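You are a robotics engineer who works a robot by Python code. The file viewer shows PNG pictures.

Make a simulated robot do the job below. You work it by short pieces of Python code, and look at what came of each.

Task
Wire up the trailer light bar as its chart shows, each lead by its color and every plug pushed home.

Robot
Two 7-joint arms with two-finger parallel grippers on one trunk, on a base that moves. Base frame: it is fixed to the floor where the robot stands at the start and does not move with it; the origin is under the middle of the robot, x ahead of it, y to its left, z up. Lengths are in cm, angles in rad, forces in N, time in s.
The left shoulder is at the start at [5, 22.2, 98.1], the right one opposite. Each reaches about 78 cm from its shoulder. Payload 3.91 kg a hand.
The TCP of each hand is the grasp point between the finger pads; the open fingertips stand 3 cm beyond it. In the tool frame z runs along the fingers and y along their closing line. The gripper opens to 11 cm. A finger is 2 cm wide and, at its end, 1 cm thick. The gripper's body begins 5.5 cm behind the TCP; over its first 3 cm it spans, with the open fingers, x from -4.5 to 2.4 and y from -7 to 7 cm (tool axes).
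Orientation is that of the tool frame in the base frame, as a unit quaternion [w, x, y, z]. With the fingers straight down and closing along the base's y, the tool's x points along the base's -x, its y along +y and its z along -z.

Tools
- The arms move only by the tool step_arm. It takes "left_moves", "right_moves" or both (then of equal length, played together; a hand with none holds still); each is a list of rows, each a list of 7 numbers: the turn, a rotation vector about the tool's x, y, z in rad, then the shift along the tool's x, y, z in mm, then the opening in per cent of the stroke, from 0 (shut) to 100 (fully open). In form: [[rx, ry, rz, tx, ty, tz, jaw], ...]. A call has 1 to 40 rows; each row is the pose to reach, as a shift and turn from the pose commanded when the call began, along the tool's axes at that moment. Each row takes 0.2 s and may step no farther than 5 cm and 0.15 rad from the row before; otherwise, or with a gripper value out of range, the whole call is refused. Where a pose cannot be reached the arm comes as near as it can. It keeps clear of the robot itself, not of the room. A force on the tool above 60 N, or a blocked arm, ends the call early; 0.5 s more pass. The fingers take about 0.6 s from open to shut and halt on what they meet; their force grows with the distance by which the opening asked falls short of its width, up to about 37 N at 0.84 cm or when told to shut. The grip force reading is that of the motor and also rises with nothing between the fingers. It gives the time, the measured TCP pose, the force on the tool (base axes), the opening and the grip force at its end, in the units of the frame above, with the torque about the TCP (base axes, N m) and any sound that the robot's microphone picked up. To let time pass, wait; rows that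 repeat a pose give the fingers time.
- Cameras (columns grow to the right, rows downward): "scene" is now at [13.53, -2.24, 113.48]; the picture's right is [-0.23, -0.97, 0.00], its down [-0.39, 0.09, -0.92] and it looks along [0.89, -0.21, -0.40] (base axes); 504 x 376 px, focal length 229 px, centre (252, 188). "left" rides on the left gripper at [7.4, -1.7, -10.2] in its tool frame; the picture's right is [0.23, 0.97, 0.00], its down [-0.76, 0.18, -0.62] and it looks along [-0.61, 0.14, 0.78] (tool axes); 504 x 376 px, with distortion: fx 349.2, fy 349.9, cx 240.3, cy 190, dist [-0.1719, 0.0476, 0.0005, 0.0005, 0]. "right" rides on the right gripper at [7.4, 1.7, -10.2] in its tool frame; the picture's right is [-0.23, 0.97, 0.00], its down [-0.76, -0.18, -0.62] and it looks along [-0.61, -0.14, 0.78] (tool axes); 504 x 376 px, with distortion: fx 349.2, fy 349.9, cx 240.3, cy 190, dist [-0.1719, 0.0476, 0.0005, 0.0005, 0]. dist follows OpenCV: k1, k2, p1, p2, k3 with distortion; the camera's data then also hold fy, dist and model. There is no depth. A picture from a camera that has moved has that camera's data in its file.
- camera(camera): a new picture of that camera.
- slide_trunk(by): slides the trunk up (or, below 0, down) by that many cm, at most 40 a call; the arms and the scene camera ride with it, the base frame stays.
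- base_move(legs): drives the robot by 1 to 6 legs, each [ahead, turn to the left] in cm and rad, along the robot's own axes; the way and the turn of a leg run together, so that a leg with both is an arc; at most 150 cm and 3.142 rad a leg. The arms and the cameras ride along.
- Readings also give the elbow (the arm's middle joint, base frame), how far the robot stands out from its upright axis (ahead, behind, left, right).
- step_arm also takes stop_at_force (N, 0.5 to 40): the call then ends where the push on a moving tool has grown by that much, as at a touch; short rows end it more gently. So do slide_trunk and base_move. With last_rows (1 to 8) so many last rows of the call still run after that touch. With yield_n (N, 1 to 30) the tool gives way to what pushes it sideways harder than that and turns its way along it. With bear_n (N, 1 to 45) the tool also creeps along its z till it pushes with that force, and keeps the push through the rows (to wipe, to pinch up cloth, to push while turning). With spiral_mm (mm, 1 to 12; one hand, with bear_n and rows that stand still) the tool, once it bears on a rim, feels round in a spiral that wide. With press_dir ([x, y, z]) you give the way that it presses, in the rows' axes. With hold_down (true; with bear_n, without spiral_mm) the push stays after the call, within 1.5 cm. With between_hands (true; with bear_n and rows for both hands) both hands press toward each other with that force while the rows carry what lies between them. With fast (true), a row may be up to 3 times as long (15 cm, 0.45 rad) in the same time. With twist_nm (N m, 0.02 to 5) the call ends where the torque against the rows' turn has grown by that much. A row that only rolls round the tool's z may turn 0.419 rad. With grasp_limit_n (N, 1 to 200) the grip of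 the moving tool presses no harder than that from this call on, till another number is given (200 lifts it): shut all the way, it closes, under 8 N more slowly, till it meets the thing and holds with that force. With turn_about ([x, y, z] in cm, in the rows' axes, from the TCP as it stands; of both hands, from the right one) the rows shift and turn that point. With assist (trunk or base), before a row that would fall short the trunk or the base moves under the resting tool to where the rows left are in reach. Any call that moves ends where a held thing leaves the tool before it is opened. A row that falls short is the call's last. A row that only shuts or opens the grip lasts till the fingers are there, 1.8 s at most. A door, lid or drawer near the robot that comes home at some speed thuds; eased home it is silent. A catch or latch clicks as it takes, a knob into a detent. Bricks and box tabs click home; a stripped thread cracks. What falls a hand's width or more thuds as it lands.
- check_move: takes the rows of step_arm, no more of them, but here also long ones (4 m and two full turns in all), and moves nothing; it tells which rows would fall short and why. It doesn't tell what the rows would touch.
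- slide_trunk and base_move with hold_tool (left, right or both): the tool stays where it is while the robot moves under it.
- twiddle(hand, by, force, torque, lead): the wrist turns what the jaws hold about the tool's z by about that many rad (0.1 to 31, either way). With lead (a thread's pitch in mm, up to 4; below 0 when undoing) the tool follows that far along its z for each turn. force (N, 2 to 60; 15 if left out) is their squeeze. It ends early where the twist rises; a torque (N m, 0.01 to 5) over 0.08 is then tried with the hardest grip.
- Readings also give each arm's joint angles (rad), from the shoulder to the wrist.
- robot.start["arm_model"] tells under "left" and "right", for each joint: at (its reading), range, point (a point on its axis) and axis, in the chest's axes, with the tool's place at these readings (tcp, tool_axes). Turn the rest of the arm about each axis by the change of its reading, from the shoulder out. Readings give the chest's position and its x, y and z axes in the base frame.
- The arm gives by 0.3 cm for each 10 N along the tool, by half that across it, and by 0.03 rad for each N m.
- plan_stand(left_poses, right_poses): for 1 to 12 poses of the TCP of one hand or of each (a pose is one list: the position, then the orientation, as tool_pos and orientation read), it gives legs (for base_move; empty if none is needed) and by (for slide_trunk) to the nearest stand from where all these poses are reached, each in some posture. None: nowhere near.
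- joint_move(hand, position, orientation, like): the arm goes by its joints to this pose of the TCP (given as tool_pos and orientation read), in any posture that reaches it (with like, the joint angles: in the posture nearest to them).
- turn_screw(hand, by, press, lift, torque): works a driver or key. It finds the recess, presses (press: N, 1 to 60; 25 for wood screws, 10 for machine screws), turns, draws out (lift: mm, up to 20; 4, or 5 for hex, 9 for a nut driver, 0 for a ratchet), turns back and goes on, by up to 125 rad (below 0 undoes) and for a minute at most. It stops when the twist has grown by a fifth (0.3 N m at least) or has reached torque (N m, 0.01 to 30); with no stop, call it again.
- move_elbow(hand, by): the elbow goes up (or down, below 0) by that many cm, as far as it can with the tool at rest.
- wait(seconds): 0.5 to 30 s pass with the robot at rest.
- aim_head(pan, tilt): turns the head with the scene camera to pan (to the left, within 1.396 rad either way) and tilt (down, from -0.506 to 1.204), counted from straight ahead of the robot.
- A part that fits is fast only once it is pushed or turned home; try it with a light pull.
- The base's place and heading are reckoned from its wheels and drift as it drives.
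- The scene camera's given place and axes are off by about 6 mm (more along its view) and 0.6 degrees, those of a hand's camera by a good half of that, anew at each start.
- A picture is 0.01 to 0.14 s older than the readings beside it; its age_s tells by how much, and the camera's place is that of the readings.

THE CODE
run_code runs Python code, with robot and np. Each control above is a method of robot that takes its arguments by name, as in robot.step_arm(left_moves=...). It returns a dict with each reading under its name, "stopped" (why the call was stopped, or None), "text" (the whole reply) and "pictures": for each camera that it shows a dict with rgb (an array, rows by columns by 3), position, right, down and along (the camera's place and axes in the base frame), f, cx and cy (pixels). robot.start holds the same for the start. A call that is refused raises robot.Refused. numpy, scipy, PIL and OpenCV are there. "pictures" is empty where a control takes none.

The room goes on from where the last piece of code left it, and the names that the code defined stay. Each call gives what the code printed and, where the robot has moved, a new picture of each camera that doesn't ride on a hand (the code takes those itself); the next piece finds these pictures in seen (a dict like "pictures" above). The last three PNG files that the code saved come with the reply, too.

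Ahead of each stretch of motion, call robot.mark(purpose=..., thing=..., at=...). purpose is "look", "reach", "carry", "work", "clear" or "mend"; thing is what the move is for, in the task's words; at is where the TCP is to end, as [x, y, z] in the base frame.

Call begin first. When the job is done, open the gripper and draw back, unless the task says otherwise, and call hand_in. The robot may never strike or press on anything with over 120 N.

Request:
begin()

```text
The code runs in /workdir/runs/start0.
clock: 0.0
left_tool_pos: [43.09, 10.68, 116.93]
left_orientation: [0.0, -0.001, 1.0, 0.0]
left_wrist_force: [-0.2, 1.5, 0.0]
left_wrist_torque: [0.02, 0.0, 0.02]
left_grip_width: 10.99
left_finger_force: 0.1
left_joint angles: [2.552, 0.162, -2.063, 0.859, -0.658, 2.011, -2.482]
left_elbow: [22.33, 25.23, 122.43]
right_tool_pos: [30.8, -14.93, 115.54]
right_orientation: [0.001, 0.001, 1.0, 0.0]
right_wrist_force: [0.7, 0.4, 0.4]
right_wrist_torque: [0.03, -0.02, -0.01]
right_grip_width: 11.01
right_finger_force: 0.1
right_joint angles: [2.646, 0.578, -1.744, 1.524, -0.654, 2.011, -2.059]
right_elbow: [17.73, -36.98, 120.57]
trunk travel left (down, up): [-22.3, 25.9]
robot x, y, heading: [-0.07, 0.24, 0.001]
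stands out: [47.9, 29.3, 32.7, 43.5]
chest position: [0.01, -0.06, 98.09]
chest axes: [[1.0, 0.0, 0.0], [0.0, 1.0, 0.0], [0.0, 0.0, 1.0]]
head pan, tilt: [-0.23, 0.408]
at 0 s; pictures: scene
```

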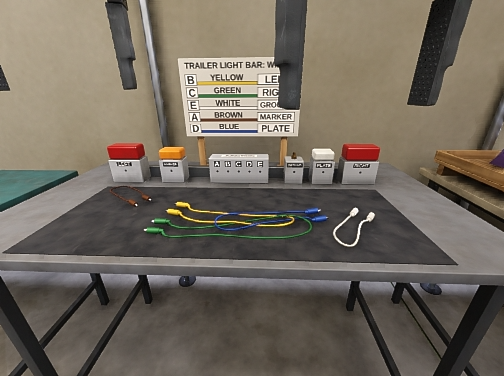

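```python
from PIL import Image
import cv2, pickle, json
print(robot.start.keys())
print(robot.start['arm_model'])
def sv(p,name,scale=2,box=None):
    im=Image.fromarray(np.asarray(p['rgb']).astype(np.uint8))
    if box: im=im.crop(box)
    im=im.resize((int(im.width*scale),int(im.height*scale)),Image.LANCZOS); im.save(name)
P={}
for c in ['scene','left','right']:
    r=robot.camera(camera=c); P[c]=r['pictures'][c]
    print(c,{k:v for k,v in P[c].items() if k!='rgb'})
sv(P['scene'],'s.png',4,(90,40,410,270)); sv(P['left'],'l.png'); sv(P['right'],'r.png')
P0=dict(P)
```

```text
dict_keys(['stopped', 'text', 'clock', 'left_tool_pos', 'left_orientation', 'left_wrist_force', 'left_wrist_torque', 'left_grip_width', 'left_finger_force', 'left_joint angles', 'left_elbow', 'right_tool_pos', 'right_orientation', 'right_wrist_force', 'right_wrist_torque', 'right_grip_width', 'right_finger_force', 'right_joint angles', 'right_elbow', 'trunk travel left (down, up)', 'robot x, y, heading', 'stands out', 'chest position', 'chest axes', 'head pan, tilt', 'pictures', 'arm_model'])
{'left': {'at': [2.55219, 0.16162, -2.06298, 0.85853, -0.65834, 2.00992, -2.48186], 'range': [[-1.15192, 2.96706], [-0.40143, 2.56563], [-2.56563, 2.56563], [0.03491, 2.51327], [-2.86234, 2.86234], [-2.00713, 2.00713], [-3.00197, 3.00197]], 'point': [[5.0, 15.78, 0.0], [5.0, 22.22, 0.0], [9.9, 23.66, 7.32], [22.27, 25.27, 24.13], [29.08, 21.55, 29.49], [43.09, 10.72, 37.84], [43.1, 10.72, 32.34]], 'axis': [[0.0, -1.0, 0.0], [-0.8313, 0.0, 0.5559], [-0.5487, -0.1609, -0.8204], [0.6903, 0.4664, -0.5531], [-0.7155, 0.5532, -0.4265], [0.6116, 0.7912, 0.0002], [-0.0013, 0.0007, 1.0]], 'slides': [False, False, False, False, False, False, False], 'tcp': [43.12, 10.71, 18.84], 'tool_axes': [[-1.0, -0.0017, -0.0013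], [-0.0017, 1.0, -0.0008], [0.0013, -0.0007, -1.0]]}, 'right': {'at': [2.64609, 0.5777, -1.74393, 1.52437, -0.65467, 2.00992, -2.06001], 'range': [[-1.15192, 2.96706], [-0.40143, 2.56563], [-2.56563, 2.56563], [0.03491, 2.51327], [-2.86234, 2.86234], [-2.00713, 2.00713], [-3.00197, 3.00197]], 'point': [[5.0, -15.78, 0.0], [5.0, -22.22, 0.0], [8.56, -27.1, 6.58], [17.67, -36.83, 22.71], [22.35, -30.63, 28.07], [30.67, -14.98, 36.4], [30.67, -14.98, 30.9]], 'axis': [[0.0, -1.0, 0.0], [0.8797, 0.0, -0.4755], [0.3983, -0.5461, 0.737], [-0.8219, 0.1442, 0.5511], [0.4253, 0.799, 0.4252], [-0.8827, 0.4699, -0.0001], [0.0001, -0.0001, -1.0]], 'slides': [False, False, False, False, False, False, False], 'tcp': [30.68, -14.98, 17.4], 'tool_axes': [[-1.0, 0.0, -0.0001], [0.0, 1.0, -0.0001], [0.0001, -0.0001, -1.0]]}}
scene {'position': array([ 13.53,  -2.24, 113.48]), 'right': array([-0.2288, -0.9735,  0.    ]), 'down': array([-0.3862,  0.0907, -0.918 ]), 'along': array([ 0.8936, -0.21  , -0.3967]), 'f': 229.1, 'cx': 252.0, 'cy': 188.0, 'age_s': 0.041}
left {'position': array([ 35.66,   8.96, 127.17]), 'right': array([-0.2282,  0.9737, -0.0022]), 'down': array([0.7612, 0.1799, 0.6231]), 'along': array([ 0.607 ,  0.1406, -0.7821]), 'f': 349.2, 'cx': 240.3, 'cy': 190.0, 'fy': 349.9, 'dist': array([-0.1719,  0.0476,  0.0005,  0.0005,  0.    ]), 'model': 'radial', 'age_s': 0.041}
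right {'position': array([ 23.36, -13.26, 125.5 ]), 'right': array([ 0.227 ,  0.9739, -0.0013]), 'down': array([ 0.7618, -0.1766,  0.6232]), 'along': array([ 0.6067, -0.1426, -0.7821]), 'f': 349.2, 'cx': 240.3, 'cy': 190.0, 'fy': 349.9, 'dist': array([-0.1719,  0.0476,  0.0005,  0.0005,  0.    ]), 'model': 'radial', 'age_s': 0.048}
at 0 s; pictures: s.png, l.png, r.png
```

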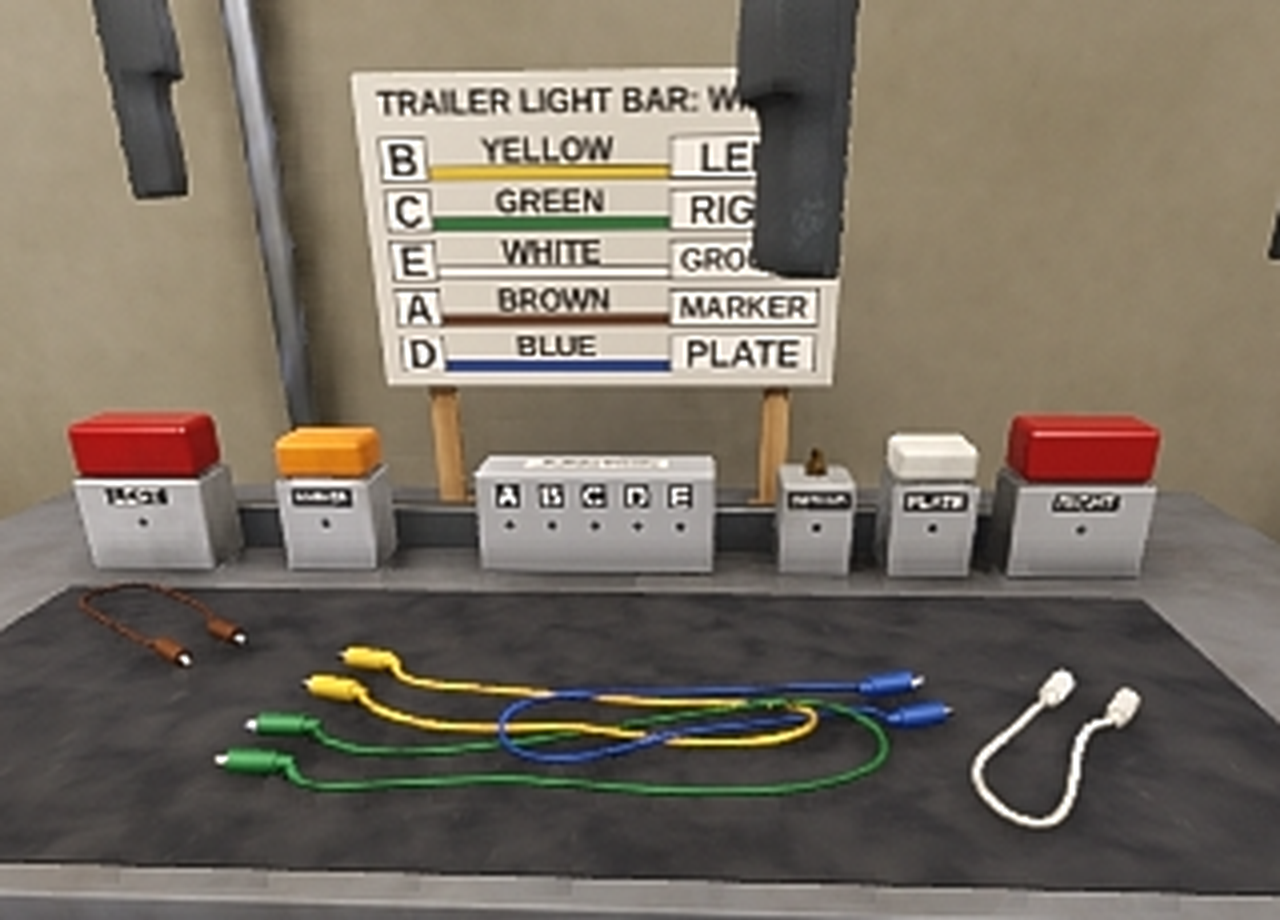

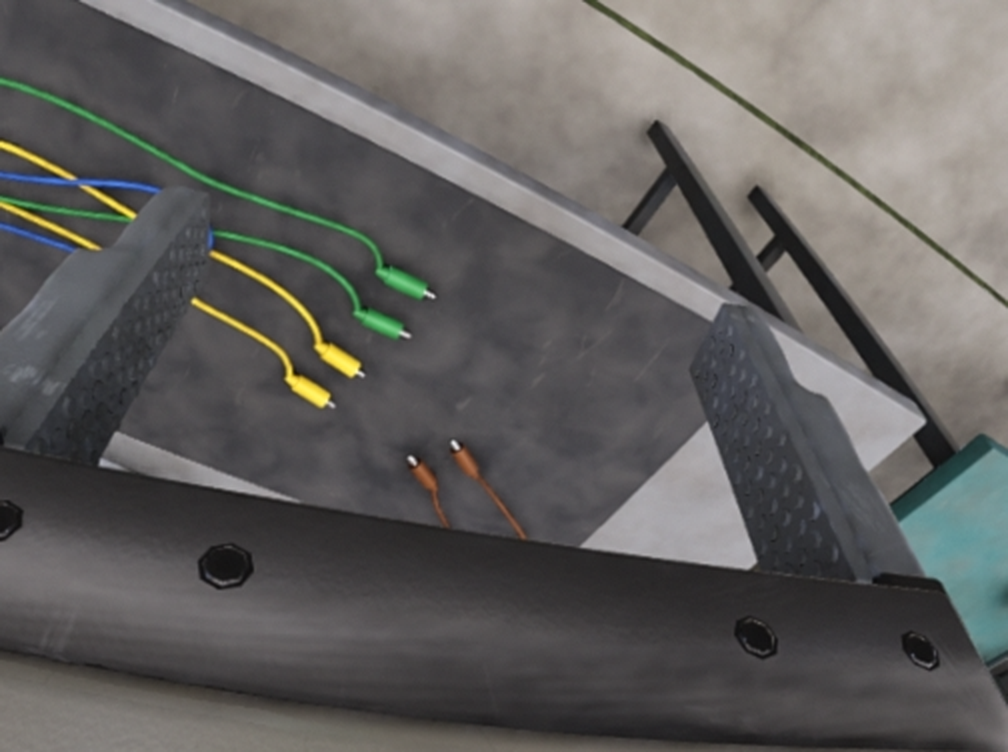

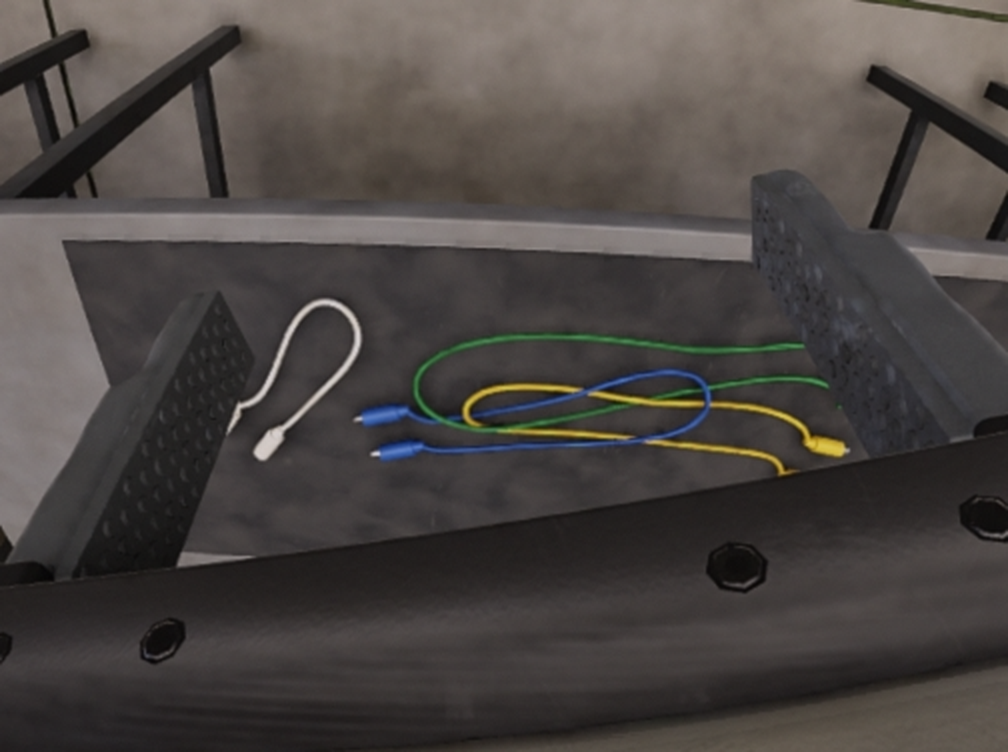

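```python
from scipy.spatial.transform import Rotation as Rot, Slerp
np.set_printoptions(precision=3,suppress=True)
def ray(p,u,v):
    if 'dist' in p:
        K=np.array([[p['f'],0,p['cx']],[0,p['fy'],p['cy']],[0,0,1]])
        x,y=cv2.undistortPointsIter(np.array([[[u,v]]],float),K,np.array(p['dist']),None,None,(3,50,1e-9))[0,0]
    else:
        x=(u-p['cx'])/p['f']; y=(v-p['cy'])/p['f']
    d=np.array(p['along'])+x*np.array(p['right'])+y*np.array(p['down'])
    return np.array(p['position']),d/np.linalg.norm(d)
def proj(p,X):
    X=np.atleast_2d(np.array(X,float))-np.array(p['position'])
    c=np.stack([X@np.array(p['right']),X@np.array(p['down']),X@np.array(p['along'])],1)
    if 'dist' in p:
        K=np.array([[p['f'],0,p['cx']],[0,p['fy'],p['cy']],[0,0,1]])
        return cv2.projectPoints(c,np.zeros(3),np.zeros(3),K,np.array(p['dist']))[0][:,0].squeeze()
    return (c[:,:2]/c[:,2:]*p['f']+[p['cx'],p['cy']]).squeeze()
def tri(*obs):
    A=np.zeros((3,3));b=np.zeros(3);R=[]
    for p,u,v in obs:
        o,d=ray(p,u,v);M=np.eye(3)-np.outer(d,d);A+=M;b+=M@o;R.append((o,M))
    X=np.linalg.solve(A,b)
    return X,[round(float(np.linalg.norm(M@(X-o))),2) for o,M in R]
def onp(p,u,v,val,ax=2):
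    o,d=ray(p,u,v);return o+d*(val-o[ax])/d[ax]
S,L,R_=P['scene'],P['left'],P['right']
s=lambda x,y:(S,90+x/4-.5,40+y/4-.5)
l=lambda x,y:(L,x/2-.5,y/2-.5)
r_=lambda x,y:(R_,x/2-.5,y/2-.5)
print('g1',tri(s(252,763),l(406,283)))
print('g2',tri(s(282,724),l(381,323)))
print('y1',tri(s(333,687),l(341,360),r_(826,447)))
print('y2',tri(s(369,659),l(312,391)))
print('br1',tri(s(170,651),l(465,462)))
print('br2',tri(s(225,630),l(423,476)))
print('b1',tri(s(921,714),r_(384,416)))
print('b2',tri(s(890,684),r_(400,451)))
print('w1',tri(s(1058,687),r_(269,443)))
sv(S,'s.png',8,(100,135,240,215));sv(S,'s2.png',8,(250,135,390,230));sv(R_,'r.png',5,(165,155,375,245))
```

```text
g1 (array([61.611,  9.568, 84.025]), [0.16, 0.16])
g2 (array([65.223,  8.341, 84.293]), [0.19, 0.19])
y1 (array([68.771,  5.856, 84.661]), [0.16, 0.34, 0.3])
y2 (array([73.167,  3.715, 84.113]), [0.1, 0.1])
br1 (array([78.354, 17.578, 83.817]), [0.2, 0.2])
br2 (array([80.74 , 14.284, 84.016]), [0.21, 0.21])
b1 (array([ 56.268, -28.87 ,  85.075]), [0.14, 0.14])
b2 (array([ 60.175, -28.808,  85.032]), [0.15, 0.15])
w1 (array([ 56.941, -38.818,  85.225]), [0.01, 0.01])
at 0 s; pictures: s.png, s2.png, r.png
```

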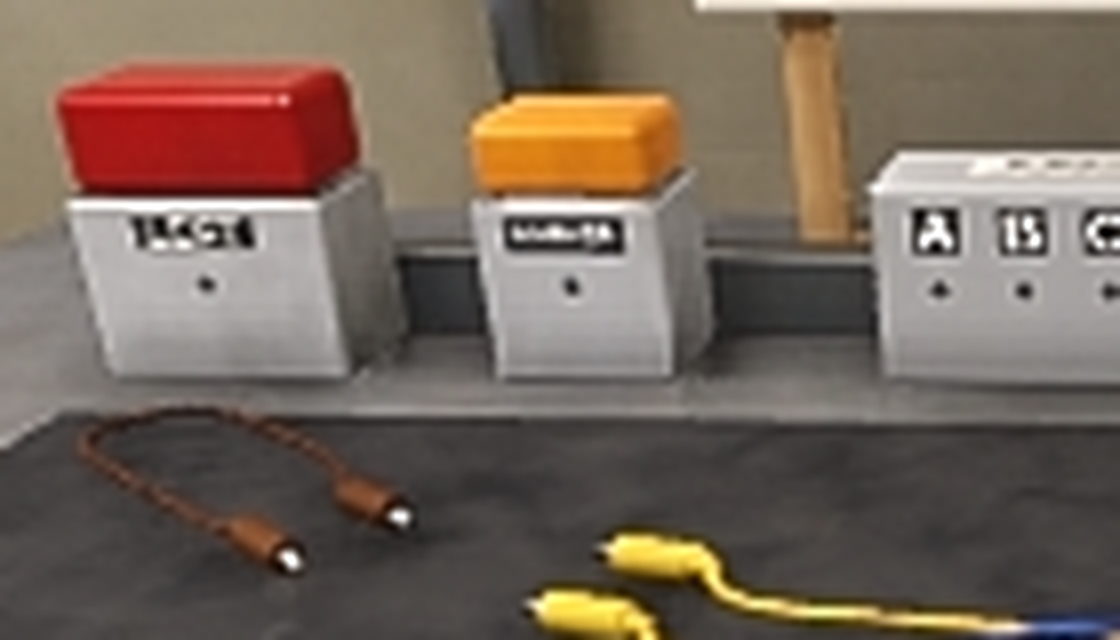

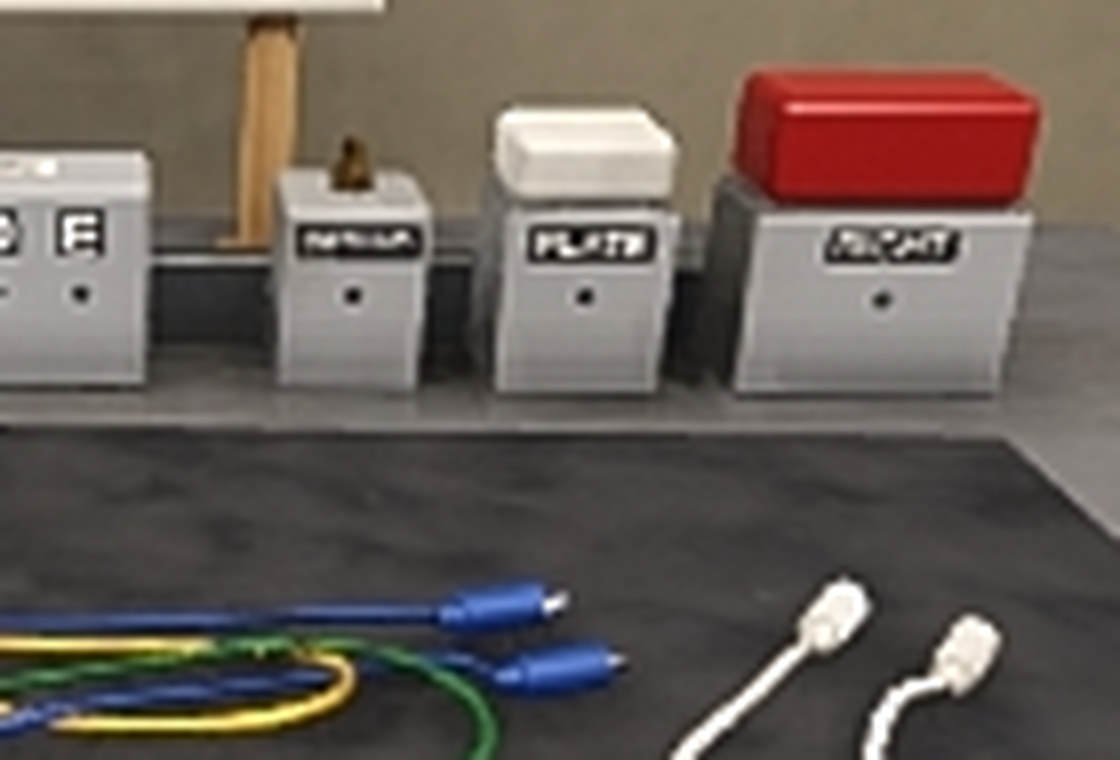

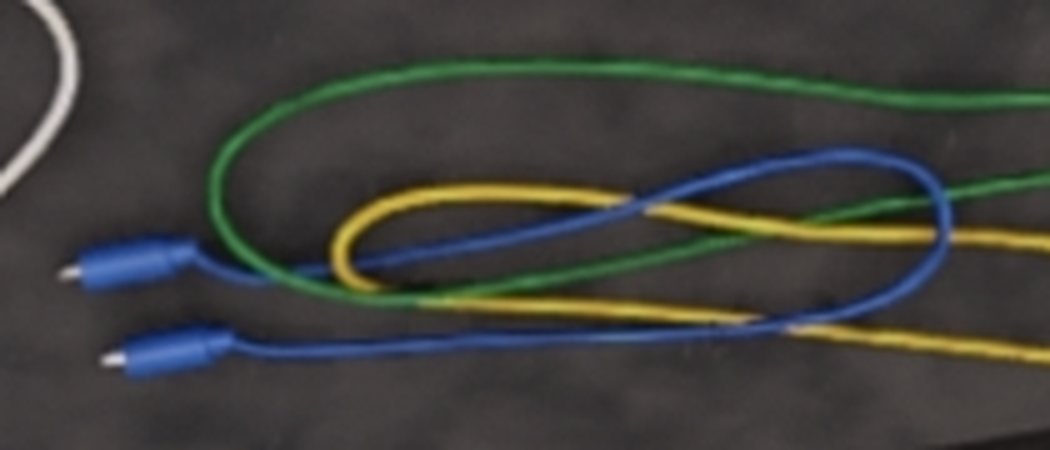

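```python
a=lambda x,y:(100+x/8-.5,135+y/8-.5)
b=lambda x,y:(250+x/8-.5,135+y/8-.5)
for zt in [83.3]:
    pts=np.array([onp(S,*q,zt) for q in [a(112,376),a(350,376),a(497,379),a(673,379),a(886,379),b(146,384),b(280,385),b(416,388),b(498,391),b(657,392),b(738,392),b(998,393)]])
    print(pts)
    co=np.polyfit(pts[:,1],pts[:,0],1);print(co,np.arctan(co[0]))
    print('edge',onp(S,0,260,zt),onp(S,250,266,zt),onp(S,503,273,zt))
    print('mat',onp(S,3,253,zt),onp(S,458,264,zt),onp(S,108,187,zt),onp(S,375,190,zt))
    n=np.array([1,-co[0],0]);
    for nm,q in dict(LEFT=a(206,284),MARKER=a(571,287),A=a(939,290),B=a(1024,291),E=b(81,294),GROUND=b(353,296),PLATE=b(585,297),RIGHT=b(881,300)).items():
        o,d=ray(S,*q);t=(co[1]-o@n)/(d@n);print(nm,o+t*d)
print('mat R',onp(R_,31.5,120,83.6),onp(R_,375,130,83.6),onp(R_,500,139,83.6))
print('mat L',onp(L,40,1,83.6),onp(L,355,160,83.6))
print('edge R',onp(R_,0,99,83.4),onp(R_,375,109,83.4),onp(L,92,0,83.4),onp(L,365,143,83.4))
```

```text
[[ 98.445  28.371  83.3  ]
 [ 96.025  18.078  83.3  ]
 [ 94.153  11.676  83.3  ]
 [ 92.371   4.095  83.3  ]
 [ 90.215  -5.08   83.3  ]
 [ 84.992 -24.722  83.3  ]
 [ 83.534 -30.414  83.3  ]
 [ 81.843 -36.078  83.3  ]
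 [ 80.705 -39.407  83.3  ]
 [ 79.017 -46.085  83.3  ]
 [ 78.211 -49.514  83.3  ]
 [ 75.525 -60.44   83.3  ]]
[ 0.261 91.248] 0.2554496126429326
edge [58.628 36.93  83.3  ] [46.045 -9.5   83.3  ] [ 33.982 -53.117  83.3  ]
mat [60.957 37.889 83.3  ] [ 37.621 -47.657  83.3  ] [93.389 28.616 83.3  ] [ 70.755 -56.816  83.3  ]
LEFT [97.362 23.413 87.579]
MARKER [93.313  7.908 87.577]
A [89.268 -7.584 87.576]
B [ 88.338 -11.141  87.561]
E [ 85.54  -21.855  87.52 ]
GROUND [ 82.598 -33.123  87.529]
PLATE [ 80.105 -42.669  87.569]
RIGHT [ 76.942 -54.778  87.542]
mat R [ 36.939 -46.712  83.6  ] [49.74  -0.303 83.6  ] [55.131 19.323 83.6  ]
mat L [ 46.696 -13.379  83.6  ] [59.799 32.429 83.6  ]
edge R [ 32.803 -49.727  83.4  ] [46.6  -0.21 83.4 ] [45.619 -6.918 83.4  ] [56.745 32.757 83.4  ]
at 0 s; pictures: none, as the robot has not moved
```

```python
from scipy.optimize import least_squares
AM=robot.start['arm_model']
def fk(h,q,full=False):
    m=AM[h];R=np.eye(3);t=np.zeros(3);pts=[]
    for i in range(7):
        p=np.array(m['point'][i]);ax=np.array(m['axis'][i]);ax/=np.linalg.norm(ax)
        pts.append(R@p+t)
        Ri=Rot.from_rotvec(ax*(q[i]-m['at'][i])).as_matrix()
        t=t+R@(p-Ri@p);R=R@Ri
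    T=R@np.array(m['tcp'])+t;Rt=R@np.array(m['tool_axes']).T
    return (T,Rt,pts) if full else (T,Rt)
TH=-0.262
def Rz(a): return Rot.from_rotvec([0,0,a]).as_matrix()
def T2B(p): return Rz(TH)@np.array(p,float)
def B2T(p): return (Rz(-TH)@np.array(p,float).T).T
def Rtool(yaw,tilt):
    # yaw: direction of the pin in table frame; tool x on pin side; fingers lean toward the pin
    f=np.array([np.cos(yaw+TH),np.sin(yaw+TH),0]);up=np.array([0,0,1.])
    z=f*np.sin(tilt)-up*np.cos(tilt);x=f*np.cos(tilt)+up*np.sin(tilt)
    return np.stack([x,np.cross(z,x),z],1)
def quat(R):
    q=Rot.from_matrix(R).as_quat();return [float(q[3]),float(q[0]),float(q[1]),float(q[2])]
def q2R(q): return Rot.from_quat([q[1],q[2],q[3],q[0]]).as_matrix()
def ik(h,p,R,chest,head,q0,w=0.05):
    Rc=Rz(head);pl=Rc.T@(p-chest);Rl=Rc.T@R
    rg=np.array(AM[h]['range']);mid=rg.mean(1);half=(rg[:,1]-rg[:,0])/2
    def f(q):
        T,Rt=fk(h,q)
        return np.r_[T-pl,30*Rot.from_matrix(Rt@Rl.T).as_rotvec(),w*((q-mid)/half)**3]
    s=least_squares(f,np.clip(q0,rg[:,0]+1e-3,rg[:,1]-1e-3),bounds=(rg[:,0],rg[:,1]))
    return s.x,np.linalg.norm(s.fun[:6]),Rc@fk(h,s.x,True)[2][3]+chest
d=np.radians
tests=[('left','y1',(65,22,86),90,35),('left','y2',(70,21,86),90,35),('left','LEFT',(84,47.6,90),0,35),('left','B',(84,12,90),0,35),
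('left','br1',(71.5,37.5,86.4),-145,15),('left','br2',(74.8,35,86.4),-145,15),('left','br2',(75,35,86.4),-145,25),('left','br2',(75,35,86.4),-145,35),('left','A',(85,15.6,90),0,15),
('right','g1',(57,24,86),90,35),('right','g2',(61,24,86),90,35),('right','C',(84,8,90),0,35),('right','RIGHT',(84,-33,90),0,35),('right','b1',(62,-12,86),-90,35),('right','w2',(61,-27,86),-20,35)]
for cz in [106,114]:
    ch=T2B([23,6.5,cz]);print(cz)
    for h,nm,p,y,t in tests:
        q0=np.array([1.5,.8,-1.2,1.2,-.5,1.0,d(y)*(1 if h=='left' else -1)])
        q,e,el=ik(h,T2B(p),Rtool(d(y),d(t)),ch,TH,q0)
        print(h,nm,t,q.round(2),round(e,2),B2T(el).round(0))
LP=[list(T2B(p))+quat(Rtool(d(y),d(t))) for h,nm,p,y,t in tests if h=='left' and not(nm=='br2' and t>20)]
RP=[list(T2B(p))+quat(Rtool(d(y),d(t))) for h,nm,p,y,t in tests if h=='right']
print(robot.plan_stand(left_poses=[[float(x) for x in p] for p in LP],right_poses=[[float(x) for x in p] for p in RP])['text'])
print('brown dirs',B2T(onp(L,227,221,84.4)),B2T(onp(L,238,239.5,84.4)),B2T(onp(L,205,229,84.4)),B2T(onp(L,217,246,84.4)))
```

```text
106
left y1 35 [ 1.95  0.25 -2.19  1.72 -1.41  1.62  2.88] 0.0 [ 56.  34. 116.]
left y2 35 [ 1.86  0.19 -2.14  1.47 -1.46  1.67  2.72] 0.0 [ 57.  33. 114.]
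left LEFT 35 [ 1.46  1.03 -1.41  1.31 -1.82  1.03  0.31] 0.0 [ 45.  53. 104.]
left B 35 [ 1.67  0.3  -1.74  1.36 -2.01  1.18  1.19] 0.0 [ 57.  36. 109.]
left br1 15 [ 1.66  0.87 -1.75  1.31 -1.26  1.61 -2.11] 0.0 [ 49.  50. 107.]
left br2 15 [ 1.65  0.72 -1.76  1.13 -1.24  1.61 -2.14] 0.0 [ 52.  47. 107.]
left br2 25 [ 1.62  0.62 -1.79  0.88 -1.09  1.74 -2.28] 0.0 [ 53.  44. 107.]
left br2 35 [ 1.56  0.48 -1.8   0.55 -0.99  1.92 -2.43] 0.0 [ 55.  41. 105.]
left A 15 [ 1.67  0.22 -1.68  0.96 -1.62  1.36  0.75] 0.0 [ 57.  33. 109.]
right g1 35 [ 1.43  0.07 -1.58  1.73 -1.77  0.96  0.11] 0.0 [ 58. -16. 102.]
right g2 35 [ 1.43  0.06 -1.56  1.58 -1.68  0.96 -0.06] 0.0 [ 58. -16. 102.]
right C 35 [ 1.67  0.08 -1.74  1.17 -1.99  1.2   1.22] 0.0 [ 58. -16. 109.]
right RIGHT 35 [ 1.46  1.02 -1.42  1.34 -1.85  1.04  0.37] 0.0 [ 45. -40. 104.]
right b1 35 [ 1.98  0.36 -2.2   1.9  -1.45  1.62  2.95] 0.0 [ 54. -25. 116.]
right w2 35 [ 0.95  1.48 -1.13  2.42 -2.34  1.34  1.38] 0.0 [ 32. -45. 104.]
114
left y1 35 [ 1.66  0.27 -2.1   1.64 -1.65  1.66  2.93] 0.0 [ 57.  35. 116.]
left y2 35 [ 1.61  0.2  -2.06  1.39 -1.67  1.67  2.76] 0.0 [ 58.  33. 114.]
left LEFT 35 [ 1.28  1.01 -1.4   1.26 -1.89  0.86  0.33] 0.0 [ 45.  53. 109.]
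left B 35 [ 1.51  0.28 -1.77  1.31 -2.16  1.09  1.25] 0.0 [ 57.  35. 112.]
left br1 15 [ 1.44  0.85 -1.67  1.25 -1.37  1.5  -2.15] 0.0 [ 49.  50. 111.]
left br2 15 [ 1.44  0.7  -1.67  1.07 -1.35  1.51 -2.18] 0.0 [ 52.  46. 111.]
left br2 25 [ 1.43  0.58 -1.69  0.78 -1.2   1.65 -2.35] 0.0 [ 54.  43. 110.]
left br2 35 [ 1.37  0.35 -1.63  0.27 -1.19  1.88 -2.6 ] 0.0 [ 56.  37. 108.]
left A 15 [ 1.51  0.22 -1.66  0.94 -1.74  1.25  0.77] 0.0 [ 57.  33. 112.]
right g1 35 [ 1.2   0.07 -1.61  1.65 -1.96  0.93  0.03] 0.0 [ 56. -16. 103.]
right g2 35 [ 1.22  0.05 -1.59  1.5  -1.84  0.91 -0.14] 0.0 [ 56. -15. 104.]
right C 35 [ 1.51  0.06 -1.78  1.13 -2.13  1.11  1.27] 0.0 [ 58. -16. 112.]
right RIGHT 35 [ 1.29  0.99 -1.41  1.3  -1.92  0.87  0.39] 0.0 [ 45. -40. 109.]
right b1 35 [ 1.66  0.4  -2.1   1.82 -1.71  1.68  3.  ] 0.0 [ 56. -26. 115.]
right w2 35 [ 0.63  1.39 -1.1   2.32 -2.63  1.22  1.47] 0.0 [ 33. -45. 109.]
legs: [[0.0, 0.197], [38.24, 0.0], [0.0, -0.459]]
by: 10.0
brown dirs [69.141 35.094 84.4  ] [72.246 38.845 84.4  ] [72.653 32.609 84.4  ] [75.558 36.308 84.4  ]
at 0 s; pictures: scene
```

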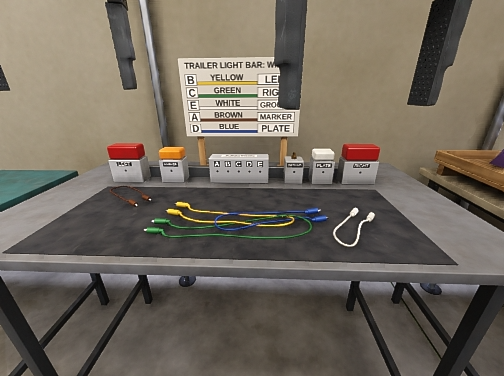

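```python
robot.mark(purpose='reach',thing='leads on the bench',at=[70,0,129])
r=robot.base_move(legs=[[21,0],[5,-0.262]]);print(r['stopped'])
r=robot.slide_trunk(by=12);print(r['stopped'])
robot.mark(purpose='look',thing='leads and light bar',at=r['left_tool_pos'])
r=robot.aim_head(pan=0,tilt=0.75);print(r['text'])
last=r
for c in ['scene','left','right']:
    P[c]=robot.camera(camera=c)['pictures'][c]
P1=dict(P)
sv(P['scene'],'s.png',3); sv(P['left'],'l.png'); sv(P['right'],'r.png')
```

```text
None
None
clock: 5.8
left_tool_pos: [70.34, -1.53, 129.01]
left_orientation: [0.0, 0.132, 0.991, 0.0]
left_wrist_force: [0.3, 0.1, 0.2]
left_wrist_torque: [-0.02, 0.0, -0.02]
left_grip_width: 10.99
left_finger_force: 0.1
left_joint angles: [2.553, 0.162, -2.063, 0.86, -0.656, 2.011, -2.48]
left_elbow: [54.31, 18.05, 134.51]
right_tool_pos: [51.66, -23.12, 127.65]
right_orientation: [0.0, 0.134, 0.991, -0.001]
right_wrist_force: [-0.1, -0.3, 0.0]
right_wrist_torque: [-0.04, 0.01, -0.01]
right_grip_width: 11.01
right_finger_force: 0.0
right_joint angles: [2.646, 0.578, -1.742, 1.524, -0.654, 2.012, -2.059]
right_elbow: [33.39, -40.63, 132.91]
trunk travel left (down, up): [-34.3, 13.9]
robot x, y, heading: [26.34, -0.79, -0.266]
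stands out: [47.8, 29.3, 32.7, 43.5]
chest position: [26.09, -0.57, 110.14]
chest axes: [[0.9645, -0.2641, 0.0], [0.2641, 0.9645, 0.0], [0.0, 0.0, 1.0]]
head pan, tilt: [0.0, 0.749]
at 6 s; pictures: scene, s.png, l.png, r.png
```

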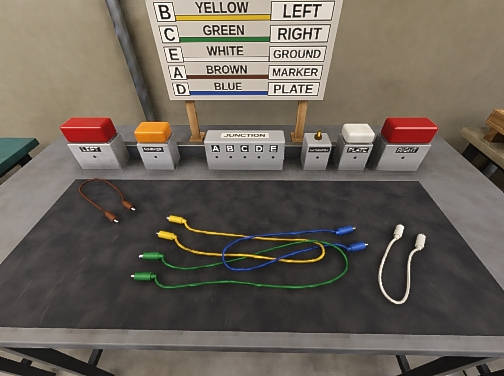

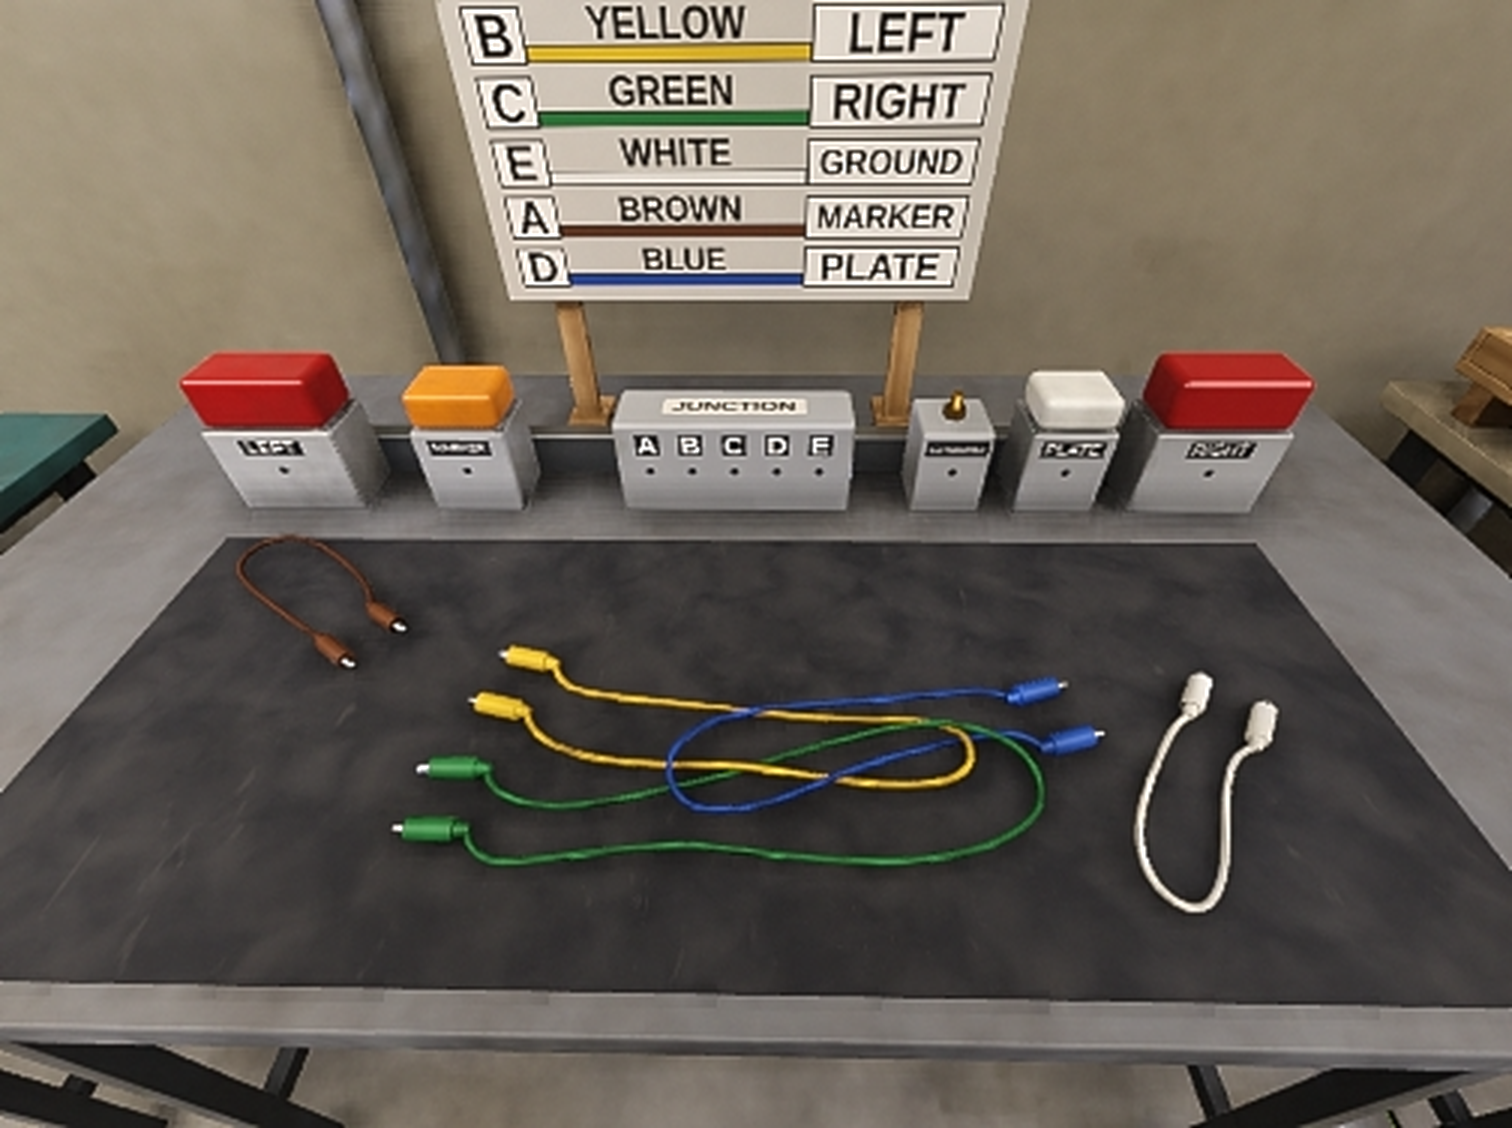

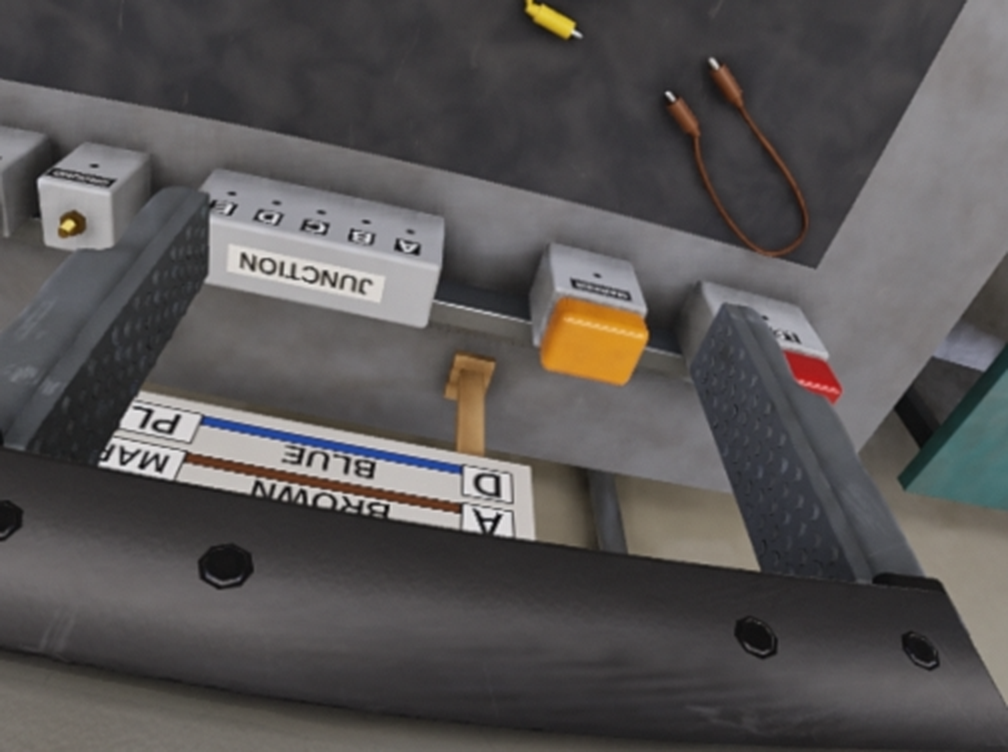

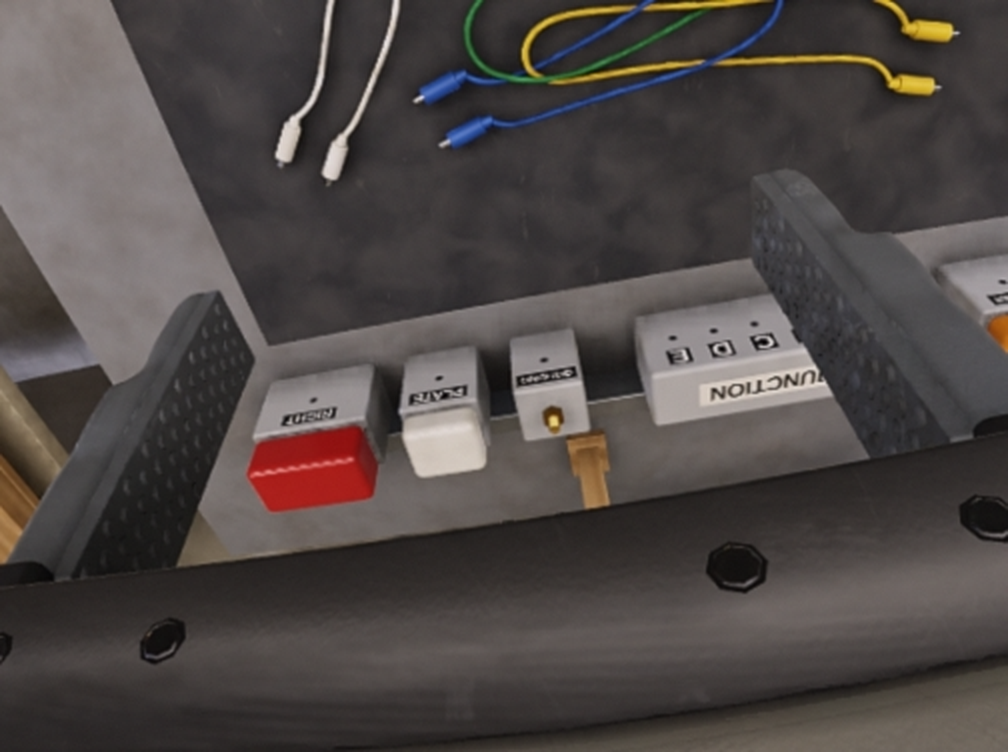

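```python
def dark(p,u,v,r=3):
    g=np.asarray(p['rgb']).astype(float).mean(2)
    for _ in range(3):
        iu,iv=int(round(u)),int(round(v))
        w=g[iv-r:iv+r+1,iu-r:iu+r+1];yy,xx=np.mgrid[iv-r:iv+r+1,iu-r:iu+r+1]
        bg=np.percentile(w,65);m=np.clip(bg-w-0.2*(bg-w[r-1:r+2,r-1:r+2].min()),0,None)*(((xx-u)**2+(yy-v)**2)<=r*r)
        u,v=(m*xx).sum()/m.sum(),(m*yy).sum()/m.sum()
    return u,v
def body(p,u,v,k):
    im=np.asarray(p['rgb']).astype(np.float32);r=22;sc=4
    iu,iv=int(round(u)),int(round(v))
    im=cv2.copyMakeBorder(im,r,r,r,r,cv2.BORDER_REPLICATE)[iv:iv+2*r+1,iu:iu+2*r+1]
    c=im[r-1:r+2,r-1:r+2].mean((0,1));bg=np.median(im.reshape(-1,3),0)
    im=cv2.resize(im,None,fx=sc,fy=sc,interpolation=cv2.INTER_CUBIC)
    dv=c-bg
    if np.ptp(c)>35: dv=dv-dv.mean()
    m=(((im-bg)@dv)/((c-bg)@dv)>0.45).astype(np.uint8)
    dt=cv2.distanceTransform(m,cv2.DIST_L2,5);c0=r*sc+2
    kk=int(dt[c0-8:c0+8,c0-8:c0+8].max()*0.8)*2+1
    m=cv2.morphologyEx(m,cv2.MORPH_OPEN,cv2.getStructuringElement(cv2.MORPH_ELLIPSE,(kk,kk)))
    n,lab,st,ce=cv2.connectedComponentsWithStats(m)
    i=1+np.argmin(np.linalg.norm(ce[1:]-c0,axis=1))
    return (ce[i][0]+.5)/sc-.5+iu-r,(ce[i][1]+.5)/sc-.5+iv-r
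OBS=[] # (cam, pic, stand, name, u, v, sigma)
def add(cam,p,st,dct,sc,off=(0,0),kind='s',r=3):
    for nm,(x,y) in dct.items():
        u,v=off[0]+x/sc-.5,off[1]+y/sc-.5
        u2,v2=dark(p,u,v,r) if kind=='s' else body(p,u,v,0) if kind=='b' else (u,v)
        if abs(u2-u)+abs(v2-v)>2: print('far',cam,nm,u2-u,v2-v)
        OBS.append((cam,p,st,nm,u2,v2,0.3 if kind=='s' else 0.6))
add('scene',P0['scene'],0,dict(LEFT=(206,284),MARKER=(571,287),A=(939,290),B=(1024,291),C=(1108,292)),8,(100,135))
add('scene',P0['scene'],0,dict(E=(81,294),GROUND=(353,296),PLATE=(585,297),RIGHT=(881,300)),8,(250,135))
add('scene',P0['scene'],0,dict(g1=(252,763),g2=(282,724),y1=(333,687),y2=(369,659),n1=(170,651),n2=(225,630),b1=(921,714),b2=(890,684),w1=(1058,687),w2=(1124,706)),4,(90,40),'b')
add('left',P0['left'],0,dict(g1=(406,283),g2=(381,323),y1=(341,360),y2=(312,391),n1=(465,462),n2=(423,476)),2,kind='b')
add('right',P0['right'],0,dict(y1=(826,447),b1=(384,416),b2=(400,451),w1=(269,443)),2,kind='b')
add('scene',P1['scene'],1,dict(LEFT=(284,470),MARKER=(467,470),A=(650,471),B=(692,471),C=(734,471),D=(777,472),E=(819,472),GROUND=(952,472),PLATE=(1065,473),RIGHT=(1208,473)),3)
add('scene',P1['scene'],1,dict(g1=(430,829),g2=(453,769),y1=(498,706),y2=(527,658),n1=(333,650),n2=(385,616),b1=(1076,739),b2=(1038,690),w1=(1197,692),w2=(1262,722)),3,kind='b')
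add('left',P1['left'],1,dict(GROUND=(95,166),E=(232,193),D=(276,202),C=(321,212),B=(366,222),A=(411,232),MARKER=(597,275)),2)
add('left',P1['left'],1,dict(y2=(556,23),n1=(726,83),n2=(683,115)),2,kind='b')
add('right',P1['right'],1,dict(RIGHT=(313,400),PLATE=(438,378),GROUND=(544,360),E=(673,338),D=(714,330),C=(754,324)),2)
add('right',P1['right'],1,dict(w2=(288,143),w1=(335,161),b1=(440,88),b2=(465,133),y1=(933,31),y2=(916,85)),2,kind='b')
SOCK=['LEFT','MARKER','A','B','C','D','E','GROUND','PLATE','RIGHT']
CAL={c:np.zeros(6) for c in ['scene','left','right']}
def corr(p,c,e=None,odo=None):
    e=CAL[c] if e is None else e
    M=np.stack([p['right'],p['down'],p['along']],1);M2=M@Rot.from_rotvec(e[3:]).as_matrix();pos=p['position']+M@e[:3]
    if odo is not None: M2=Rz(odo[2])@M2;pos=Rz(odo[2])@pos+[odo[0],odo[1],0]
    q=dict(p);q.update(position=pos,right=M2[:,0],down=M2[:,1],along=M2[:,2]);return q
def BA():
    names=sorted({o[3] for o in OBS}-set(SOCK))
    X0={n:B2T(tri(*[(o[1],o[4],o[5]) for o in OBS if o[3]==n])[0]) for n in names+SOCK}
    pics={}
    for o in OBS: pics.setdefault(id(o[1]),[]).append(o)
    x0=np.r_[np.zeros(21),87,0,88,[X0[n][1] for n in SOCK],np.concatenate([X0[n] for n in names]),np.zeros(6*len(pics))]
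    def un(x):
        X={n:np.array([x[21]+x[22]*x[24+i],x[24+i],x[23]]) for i,n in enumerate(SOCK)}
        X.update({n:x[34+3*i:37+3*i] for i,n in enumerate(names)});return X
    def f(x):
        X=un(x);E=dict(scene=x[:6],left=x[6:12],right=x[12:18]);res=[];pe=x[34+3*len(names):].reshape(-1,6)
        for k,os_ in enumerate(pics.values()):
            c,p,st=os_[0][:3];q=corr(p,c,E[c]+pe[k],x[18:21] if st==0 else None)
            uv=proj(q,[T2B(X[o[3]]) for o in os_]).reshape(-1,2)
            res.append(((uv-[o[4:6] for o in os_])/np.array([o[6] for o in os_])[:,None]).ravel())
        res+= [x[:6]/[.4,.4,.6,.007,.007,.007],x[6:12]/[.22,.22,.35,.004,.004,.004],x[12:18]/[.22,.22,.35,.004,.004,.004],x[18:21]/[.5,.5,.01],(pe/[.05,.05,.05,.001,.001,.001]).ravel()]
        zs=np.array([X[n][2] for n in names if len(n)==2]);res.append((zs-zs.mean())/0.05)
        return np.concatenate(res)
    s=least_squares(f,x0,loss='soft_l1');x=s.x
    sd=np.sqrt(np.diag(np.linalg.inv(s.jac.T@s.jac)))
    CAL.update(scene=x[:6],left=x[6:12],right=x[12:18]);print(CAL,x[18:24],'sd',sd[21:25],'rms',np.sqrt((s.fun**2).mean()))
    return un(x)
X=BA()
for k,v in X.items():print(k,v)
```

```text
far scene g1 1.8462537091988054 -0.5641691394658892
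far scene b1 -1.681607175049578 0.46473318911122874
far scene b2 -1.6534123358081274 0.5084951456310591
far left y2 -1.6088258164852505 -1.2259331259720057
far left n1 1.1042641429178843 0.9977137388345341
far right b2 1.605136506825346 -0.6836279313965719
{'scene': array([ 0.004, -0.181, -0.225,  0.   , -0.001,  0.006]), 'left': array([ 0.12 , -0.051,  0.104,  0.002,  0.002, -0.003]), 'right': array([-0.06 ,  0.048,  0.249, -0.004, -0.001,  0.003])} [ 0.071  0.414 -0.009 86.378  0.022 88.395] sd [0.343 0.004 0.513 0.485] rms 0.3045969647878082
LEFT [87.41  46.891 88.395]
MARKER [87.06  30.984 88.395]
A [86.711 15.149 88.395]
B [86.632 11.553 88.395]
C [86.552  7.928 88.395]
D [86.473  4.332 88.395]
E [86.394  0.722 88.395]
GROUND [ 86.144 -10.629  88.395]
PLATE [ 85.934 -20.182  88.395]
RIGHT [ 85.668 -32.27   88.395]
b1 [ 62.113 -13.553  84.849]
b2 [ 65.942 -12.456  84.842]
g1 [56.663 24.816 84.847]
g2 [60.573 24.708 84.845]
n1 [70.232 36.713 84.863]
n2 [73.501 34.352 84.857]
w1 [ 65.559 -23.224  84.852]
w2 [ 63.141 -26.271  84.847]
y1 [65.101 23.185 84.843]
y2 [69.13  22.173 84.844]
at 6 s; pictures: none, as the robot has not moved
```

```python
TH=-0.284
X=BA()
for k,v in X.items():print(k,v)
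from scipy.interpolate import PchipInterpolator
def pose(h,r=None):
    r=r or last
    return np.array(r[h+'_tool_pos']),q2R(r[h+'_orientation'])
YAW={'left':-np.pi,'right':np.pi};JAW={'left':100,'right':100}
def par(h):
    p,R=pose(h);y=B2T(R[:,1]);yaw=np.arctan2(y[1],y[0])+np.pi/2
    yaw=YAW[h]+(yaw-YAW[h]+np.pi)%(2*np.pi)-np.pi
    z=B2T(R[:,2]);tilt=np.arctan2(z[0]*np.cos(yaw)+z[1]*np.sin(yaw),-z[2])
    return np.r_[B2T(p),yaw,tilt,JAW[h]]
def path(h,wps,vmax=3.5,wmax=0.135,n=None):
    W=np.array([par(h)]+[list(w) for w in wps],float)
    cost=lambda D:np.maximum(np.linalg.norm(D[:,:3],axis=1)/vmax,np.linalg.norm(D[:,3:5],axis=1)/wmax)+1e-6
    t=np.r_[0,np.cumsum(cost(np.diff(W,axis=0)))]
    D=PchipInterpolator(t,W)(np.linspace(0,t[-1],400));c=np.r_[0,np.cumsum(cost(np.diff(D,axis=0)))]
    n=n or int(np.ceil(c[-1]))+2
    w=np.minimum(1,np.minimum(np.arange(1,n+1),np.arange(n,0,-1))/3);sN=np.cumsum(w)/w.sum()*c[-1]
    return np.stack([np.interp(sN,c,D[:,i]) for i in range(6)],1)
def torows(h,Q):
    p0,R0=pose(h)
    return [[float(x) for x in np.r_[Rot.from_matrix(R0.T@Rtool(q[3],q[4])).as_rotvec(),10*R0.T@(T2B(q[:3])-p0),np.clip(q[5],0,100)]] for q in Q]
def rep(h,r=None):
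    r=r or last;q=par(h)
    print(h,'t',r['clock'],'tcp',q[:3].round(2),'yaw,tilt',np.degrees(q[3:5]).round(1),'F',B2T(r[h+'_wrist_force']).round(1),'w',r[h+'_grip_width'],r[h+'_finger_force'],'q',np.round(r[h+'_joint angles'],2),'stop:',r['stopped'],{k:v for k,v in r.items() if k not in robot.start})
def step(h,rows,**kw):
    global last
    last=robot.step_arm(**{h+'_moves':rows},**kw);JAW[h]=rows[-1][6];return last
def go(h,wps,vmax=3.5,wmax=0.135,n=None,**kw):
    Q=path(h,wps,vmax,wmax,n);step(h,torows(h,Q),**kw);YAW[h]=Q[-1,3];rep(h)
def chk(h,wps,**k):
    Q=path(h,wps,**k);r=robot.check_move(**{h+'_moves':torows(h,Q)});print(len(Q),r['text']);return r
def cam(c): return robot.camera(camera=c)['pictures'][c]
def plane(p,c,u,v,z): return B2T(onp(corr(p,c),u,v,z))
pr=P1['right']
for nm,a_,b_ in [('w1',(329,183),(342,136)),('w2',(281,166),(296,118)),('b1',(415,101),(464,76)),('b2',(440,146),(492,121))]:
    A_=plane(pr,'right',a_[0]/2-.5,a_[1]/2-.5,84.85);B_=plane(pr,'right',b_[0]/2-.5,b_[1]/2-.5,84.85);dd=A_-B_
    print(nm,A_,B_,np.linalg.norm(dd),np.degrees(np.arctan2(dd[1],dd[0])))
TILT=d(30)
def gpose(c,yaw,dz=0,jaw=32,fw=1.4):
    return [c[0]-fw*np.cos(yaw),c[1]-fw*np.sin(yaw),c[2]+2.45+dz,yaw,TILT,jaw]
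print(par('right'),par('left'))
chk('right',[gpose(X['w1'],d(-25),5)])
```

```text
{'scene': array([ 0.004, -0.181, -0.225,  0.   , -0.001,  0.006]), 'left': array([ 0.12 , -0.051,  0.104,  0.002,  0.002, -0.003]), 'right': array([-0.06 ,  0.048,  0.249, -0.004, -0.001,  0.003])} [ 0.071  0.414 -0.009 86.357  0.    88.395] sd [0.343 0.004 0.513 0.49 ] rms 0.3045969756707361
LEFT [86.357 48.803 88.395]
MARKER [86.357 32.891 88.395]
A [86.357 17.053 88.395]
B [86.357 13.456 88.395]
C [86.357  9.83  88.395]
D [86.357  6.233 88.395]
E [86.357  2.622 88.395]
GROUND [86.357 -8.731 88.395]
PLATE [ 86.357 -18.286  88.395]
RIGHT [ 86.357 -30.378  88.395]
b1 [ 62.396 -12.183  84.849]
b2 [ 66.2   -11.002  84.842]
g1 [56.104 26.056 84.847]
g2 [60.015 26.035 84.845]
n1 [69.407 38.249 84.863]
n2 [72.728 35.961 84.857]
w1 [ 66.054 -21.776  84.852]
w2 [ 63.703 -24.876  84.847]
y1 [64.575 24.611 84.843]
y2 [68.625 23.688 84.844]
w1 [ 67.766 -22.846  84.85 ] [ 64.306 -20.592  84.85 ] 4.1297471612831655 -33.07437722010253
w2 [ 65.465 -26.132  84.85 ] [ 62.083 -23.596  84.85 ] 4.226858772097609 -36.86089724330165
b1 [ 62.979 -14.391  84.85 ] [ 61.967 -10.399  84.85 ] 4.117822499914965 -75.77781884386732
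b2 [ 66.819 -13.42   84.85 ] [65.745 -9.092 84.85 ] 4.459312478761571 -76.07065980138857
[ 56.069  -7.719 127.65    3.157  -0.    100.   ] [ 67.951  18.24  129.01   -3.122  -0.    100.   ]
29 right hand would fall short: row 25, 26, 27, 28, 29 (row 25: joint 7 at its end (1 is at the shoulder); short by 0.6 cm and 2.147 rad; another posture of the arm reaches the last pose; with assist the robot looks for a place from which the rows are in reach)
at 6 s; pictures: scene
```

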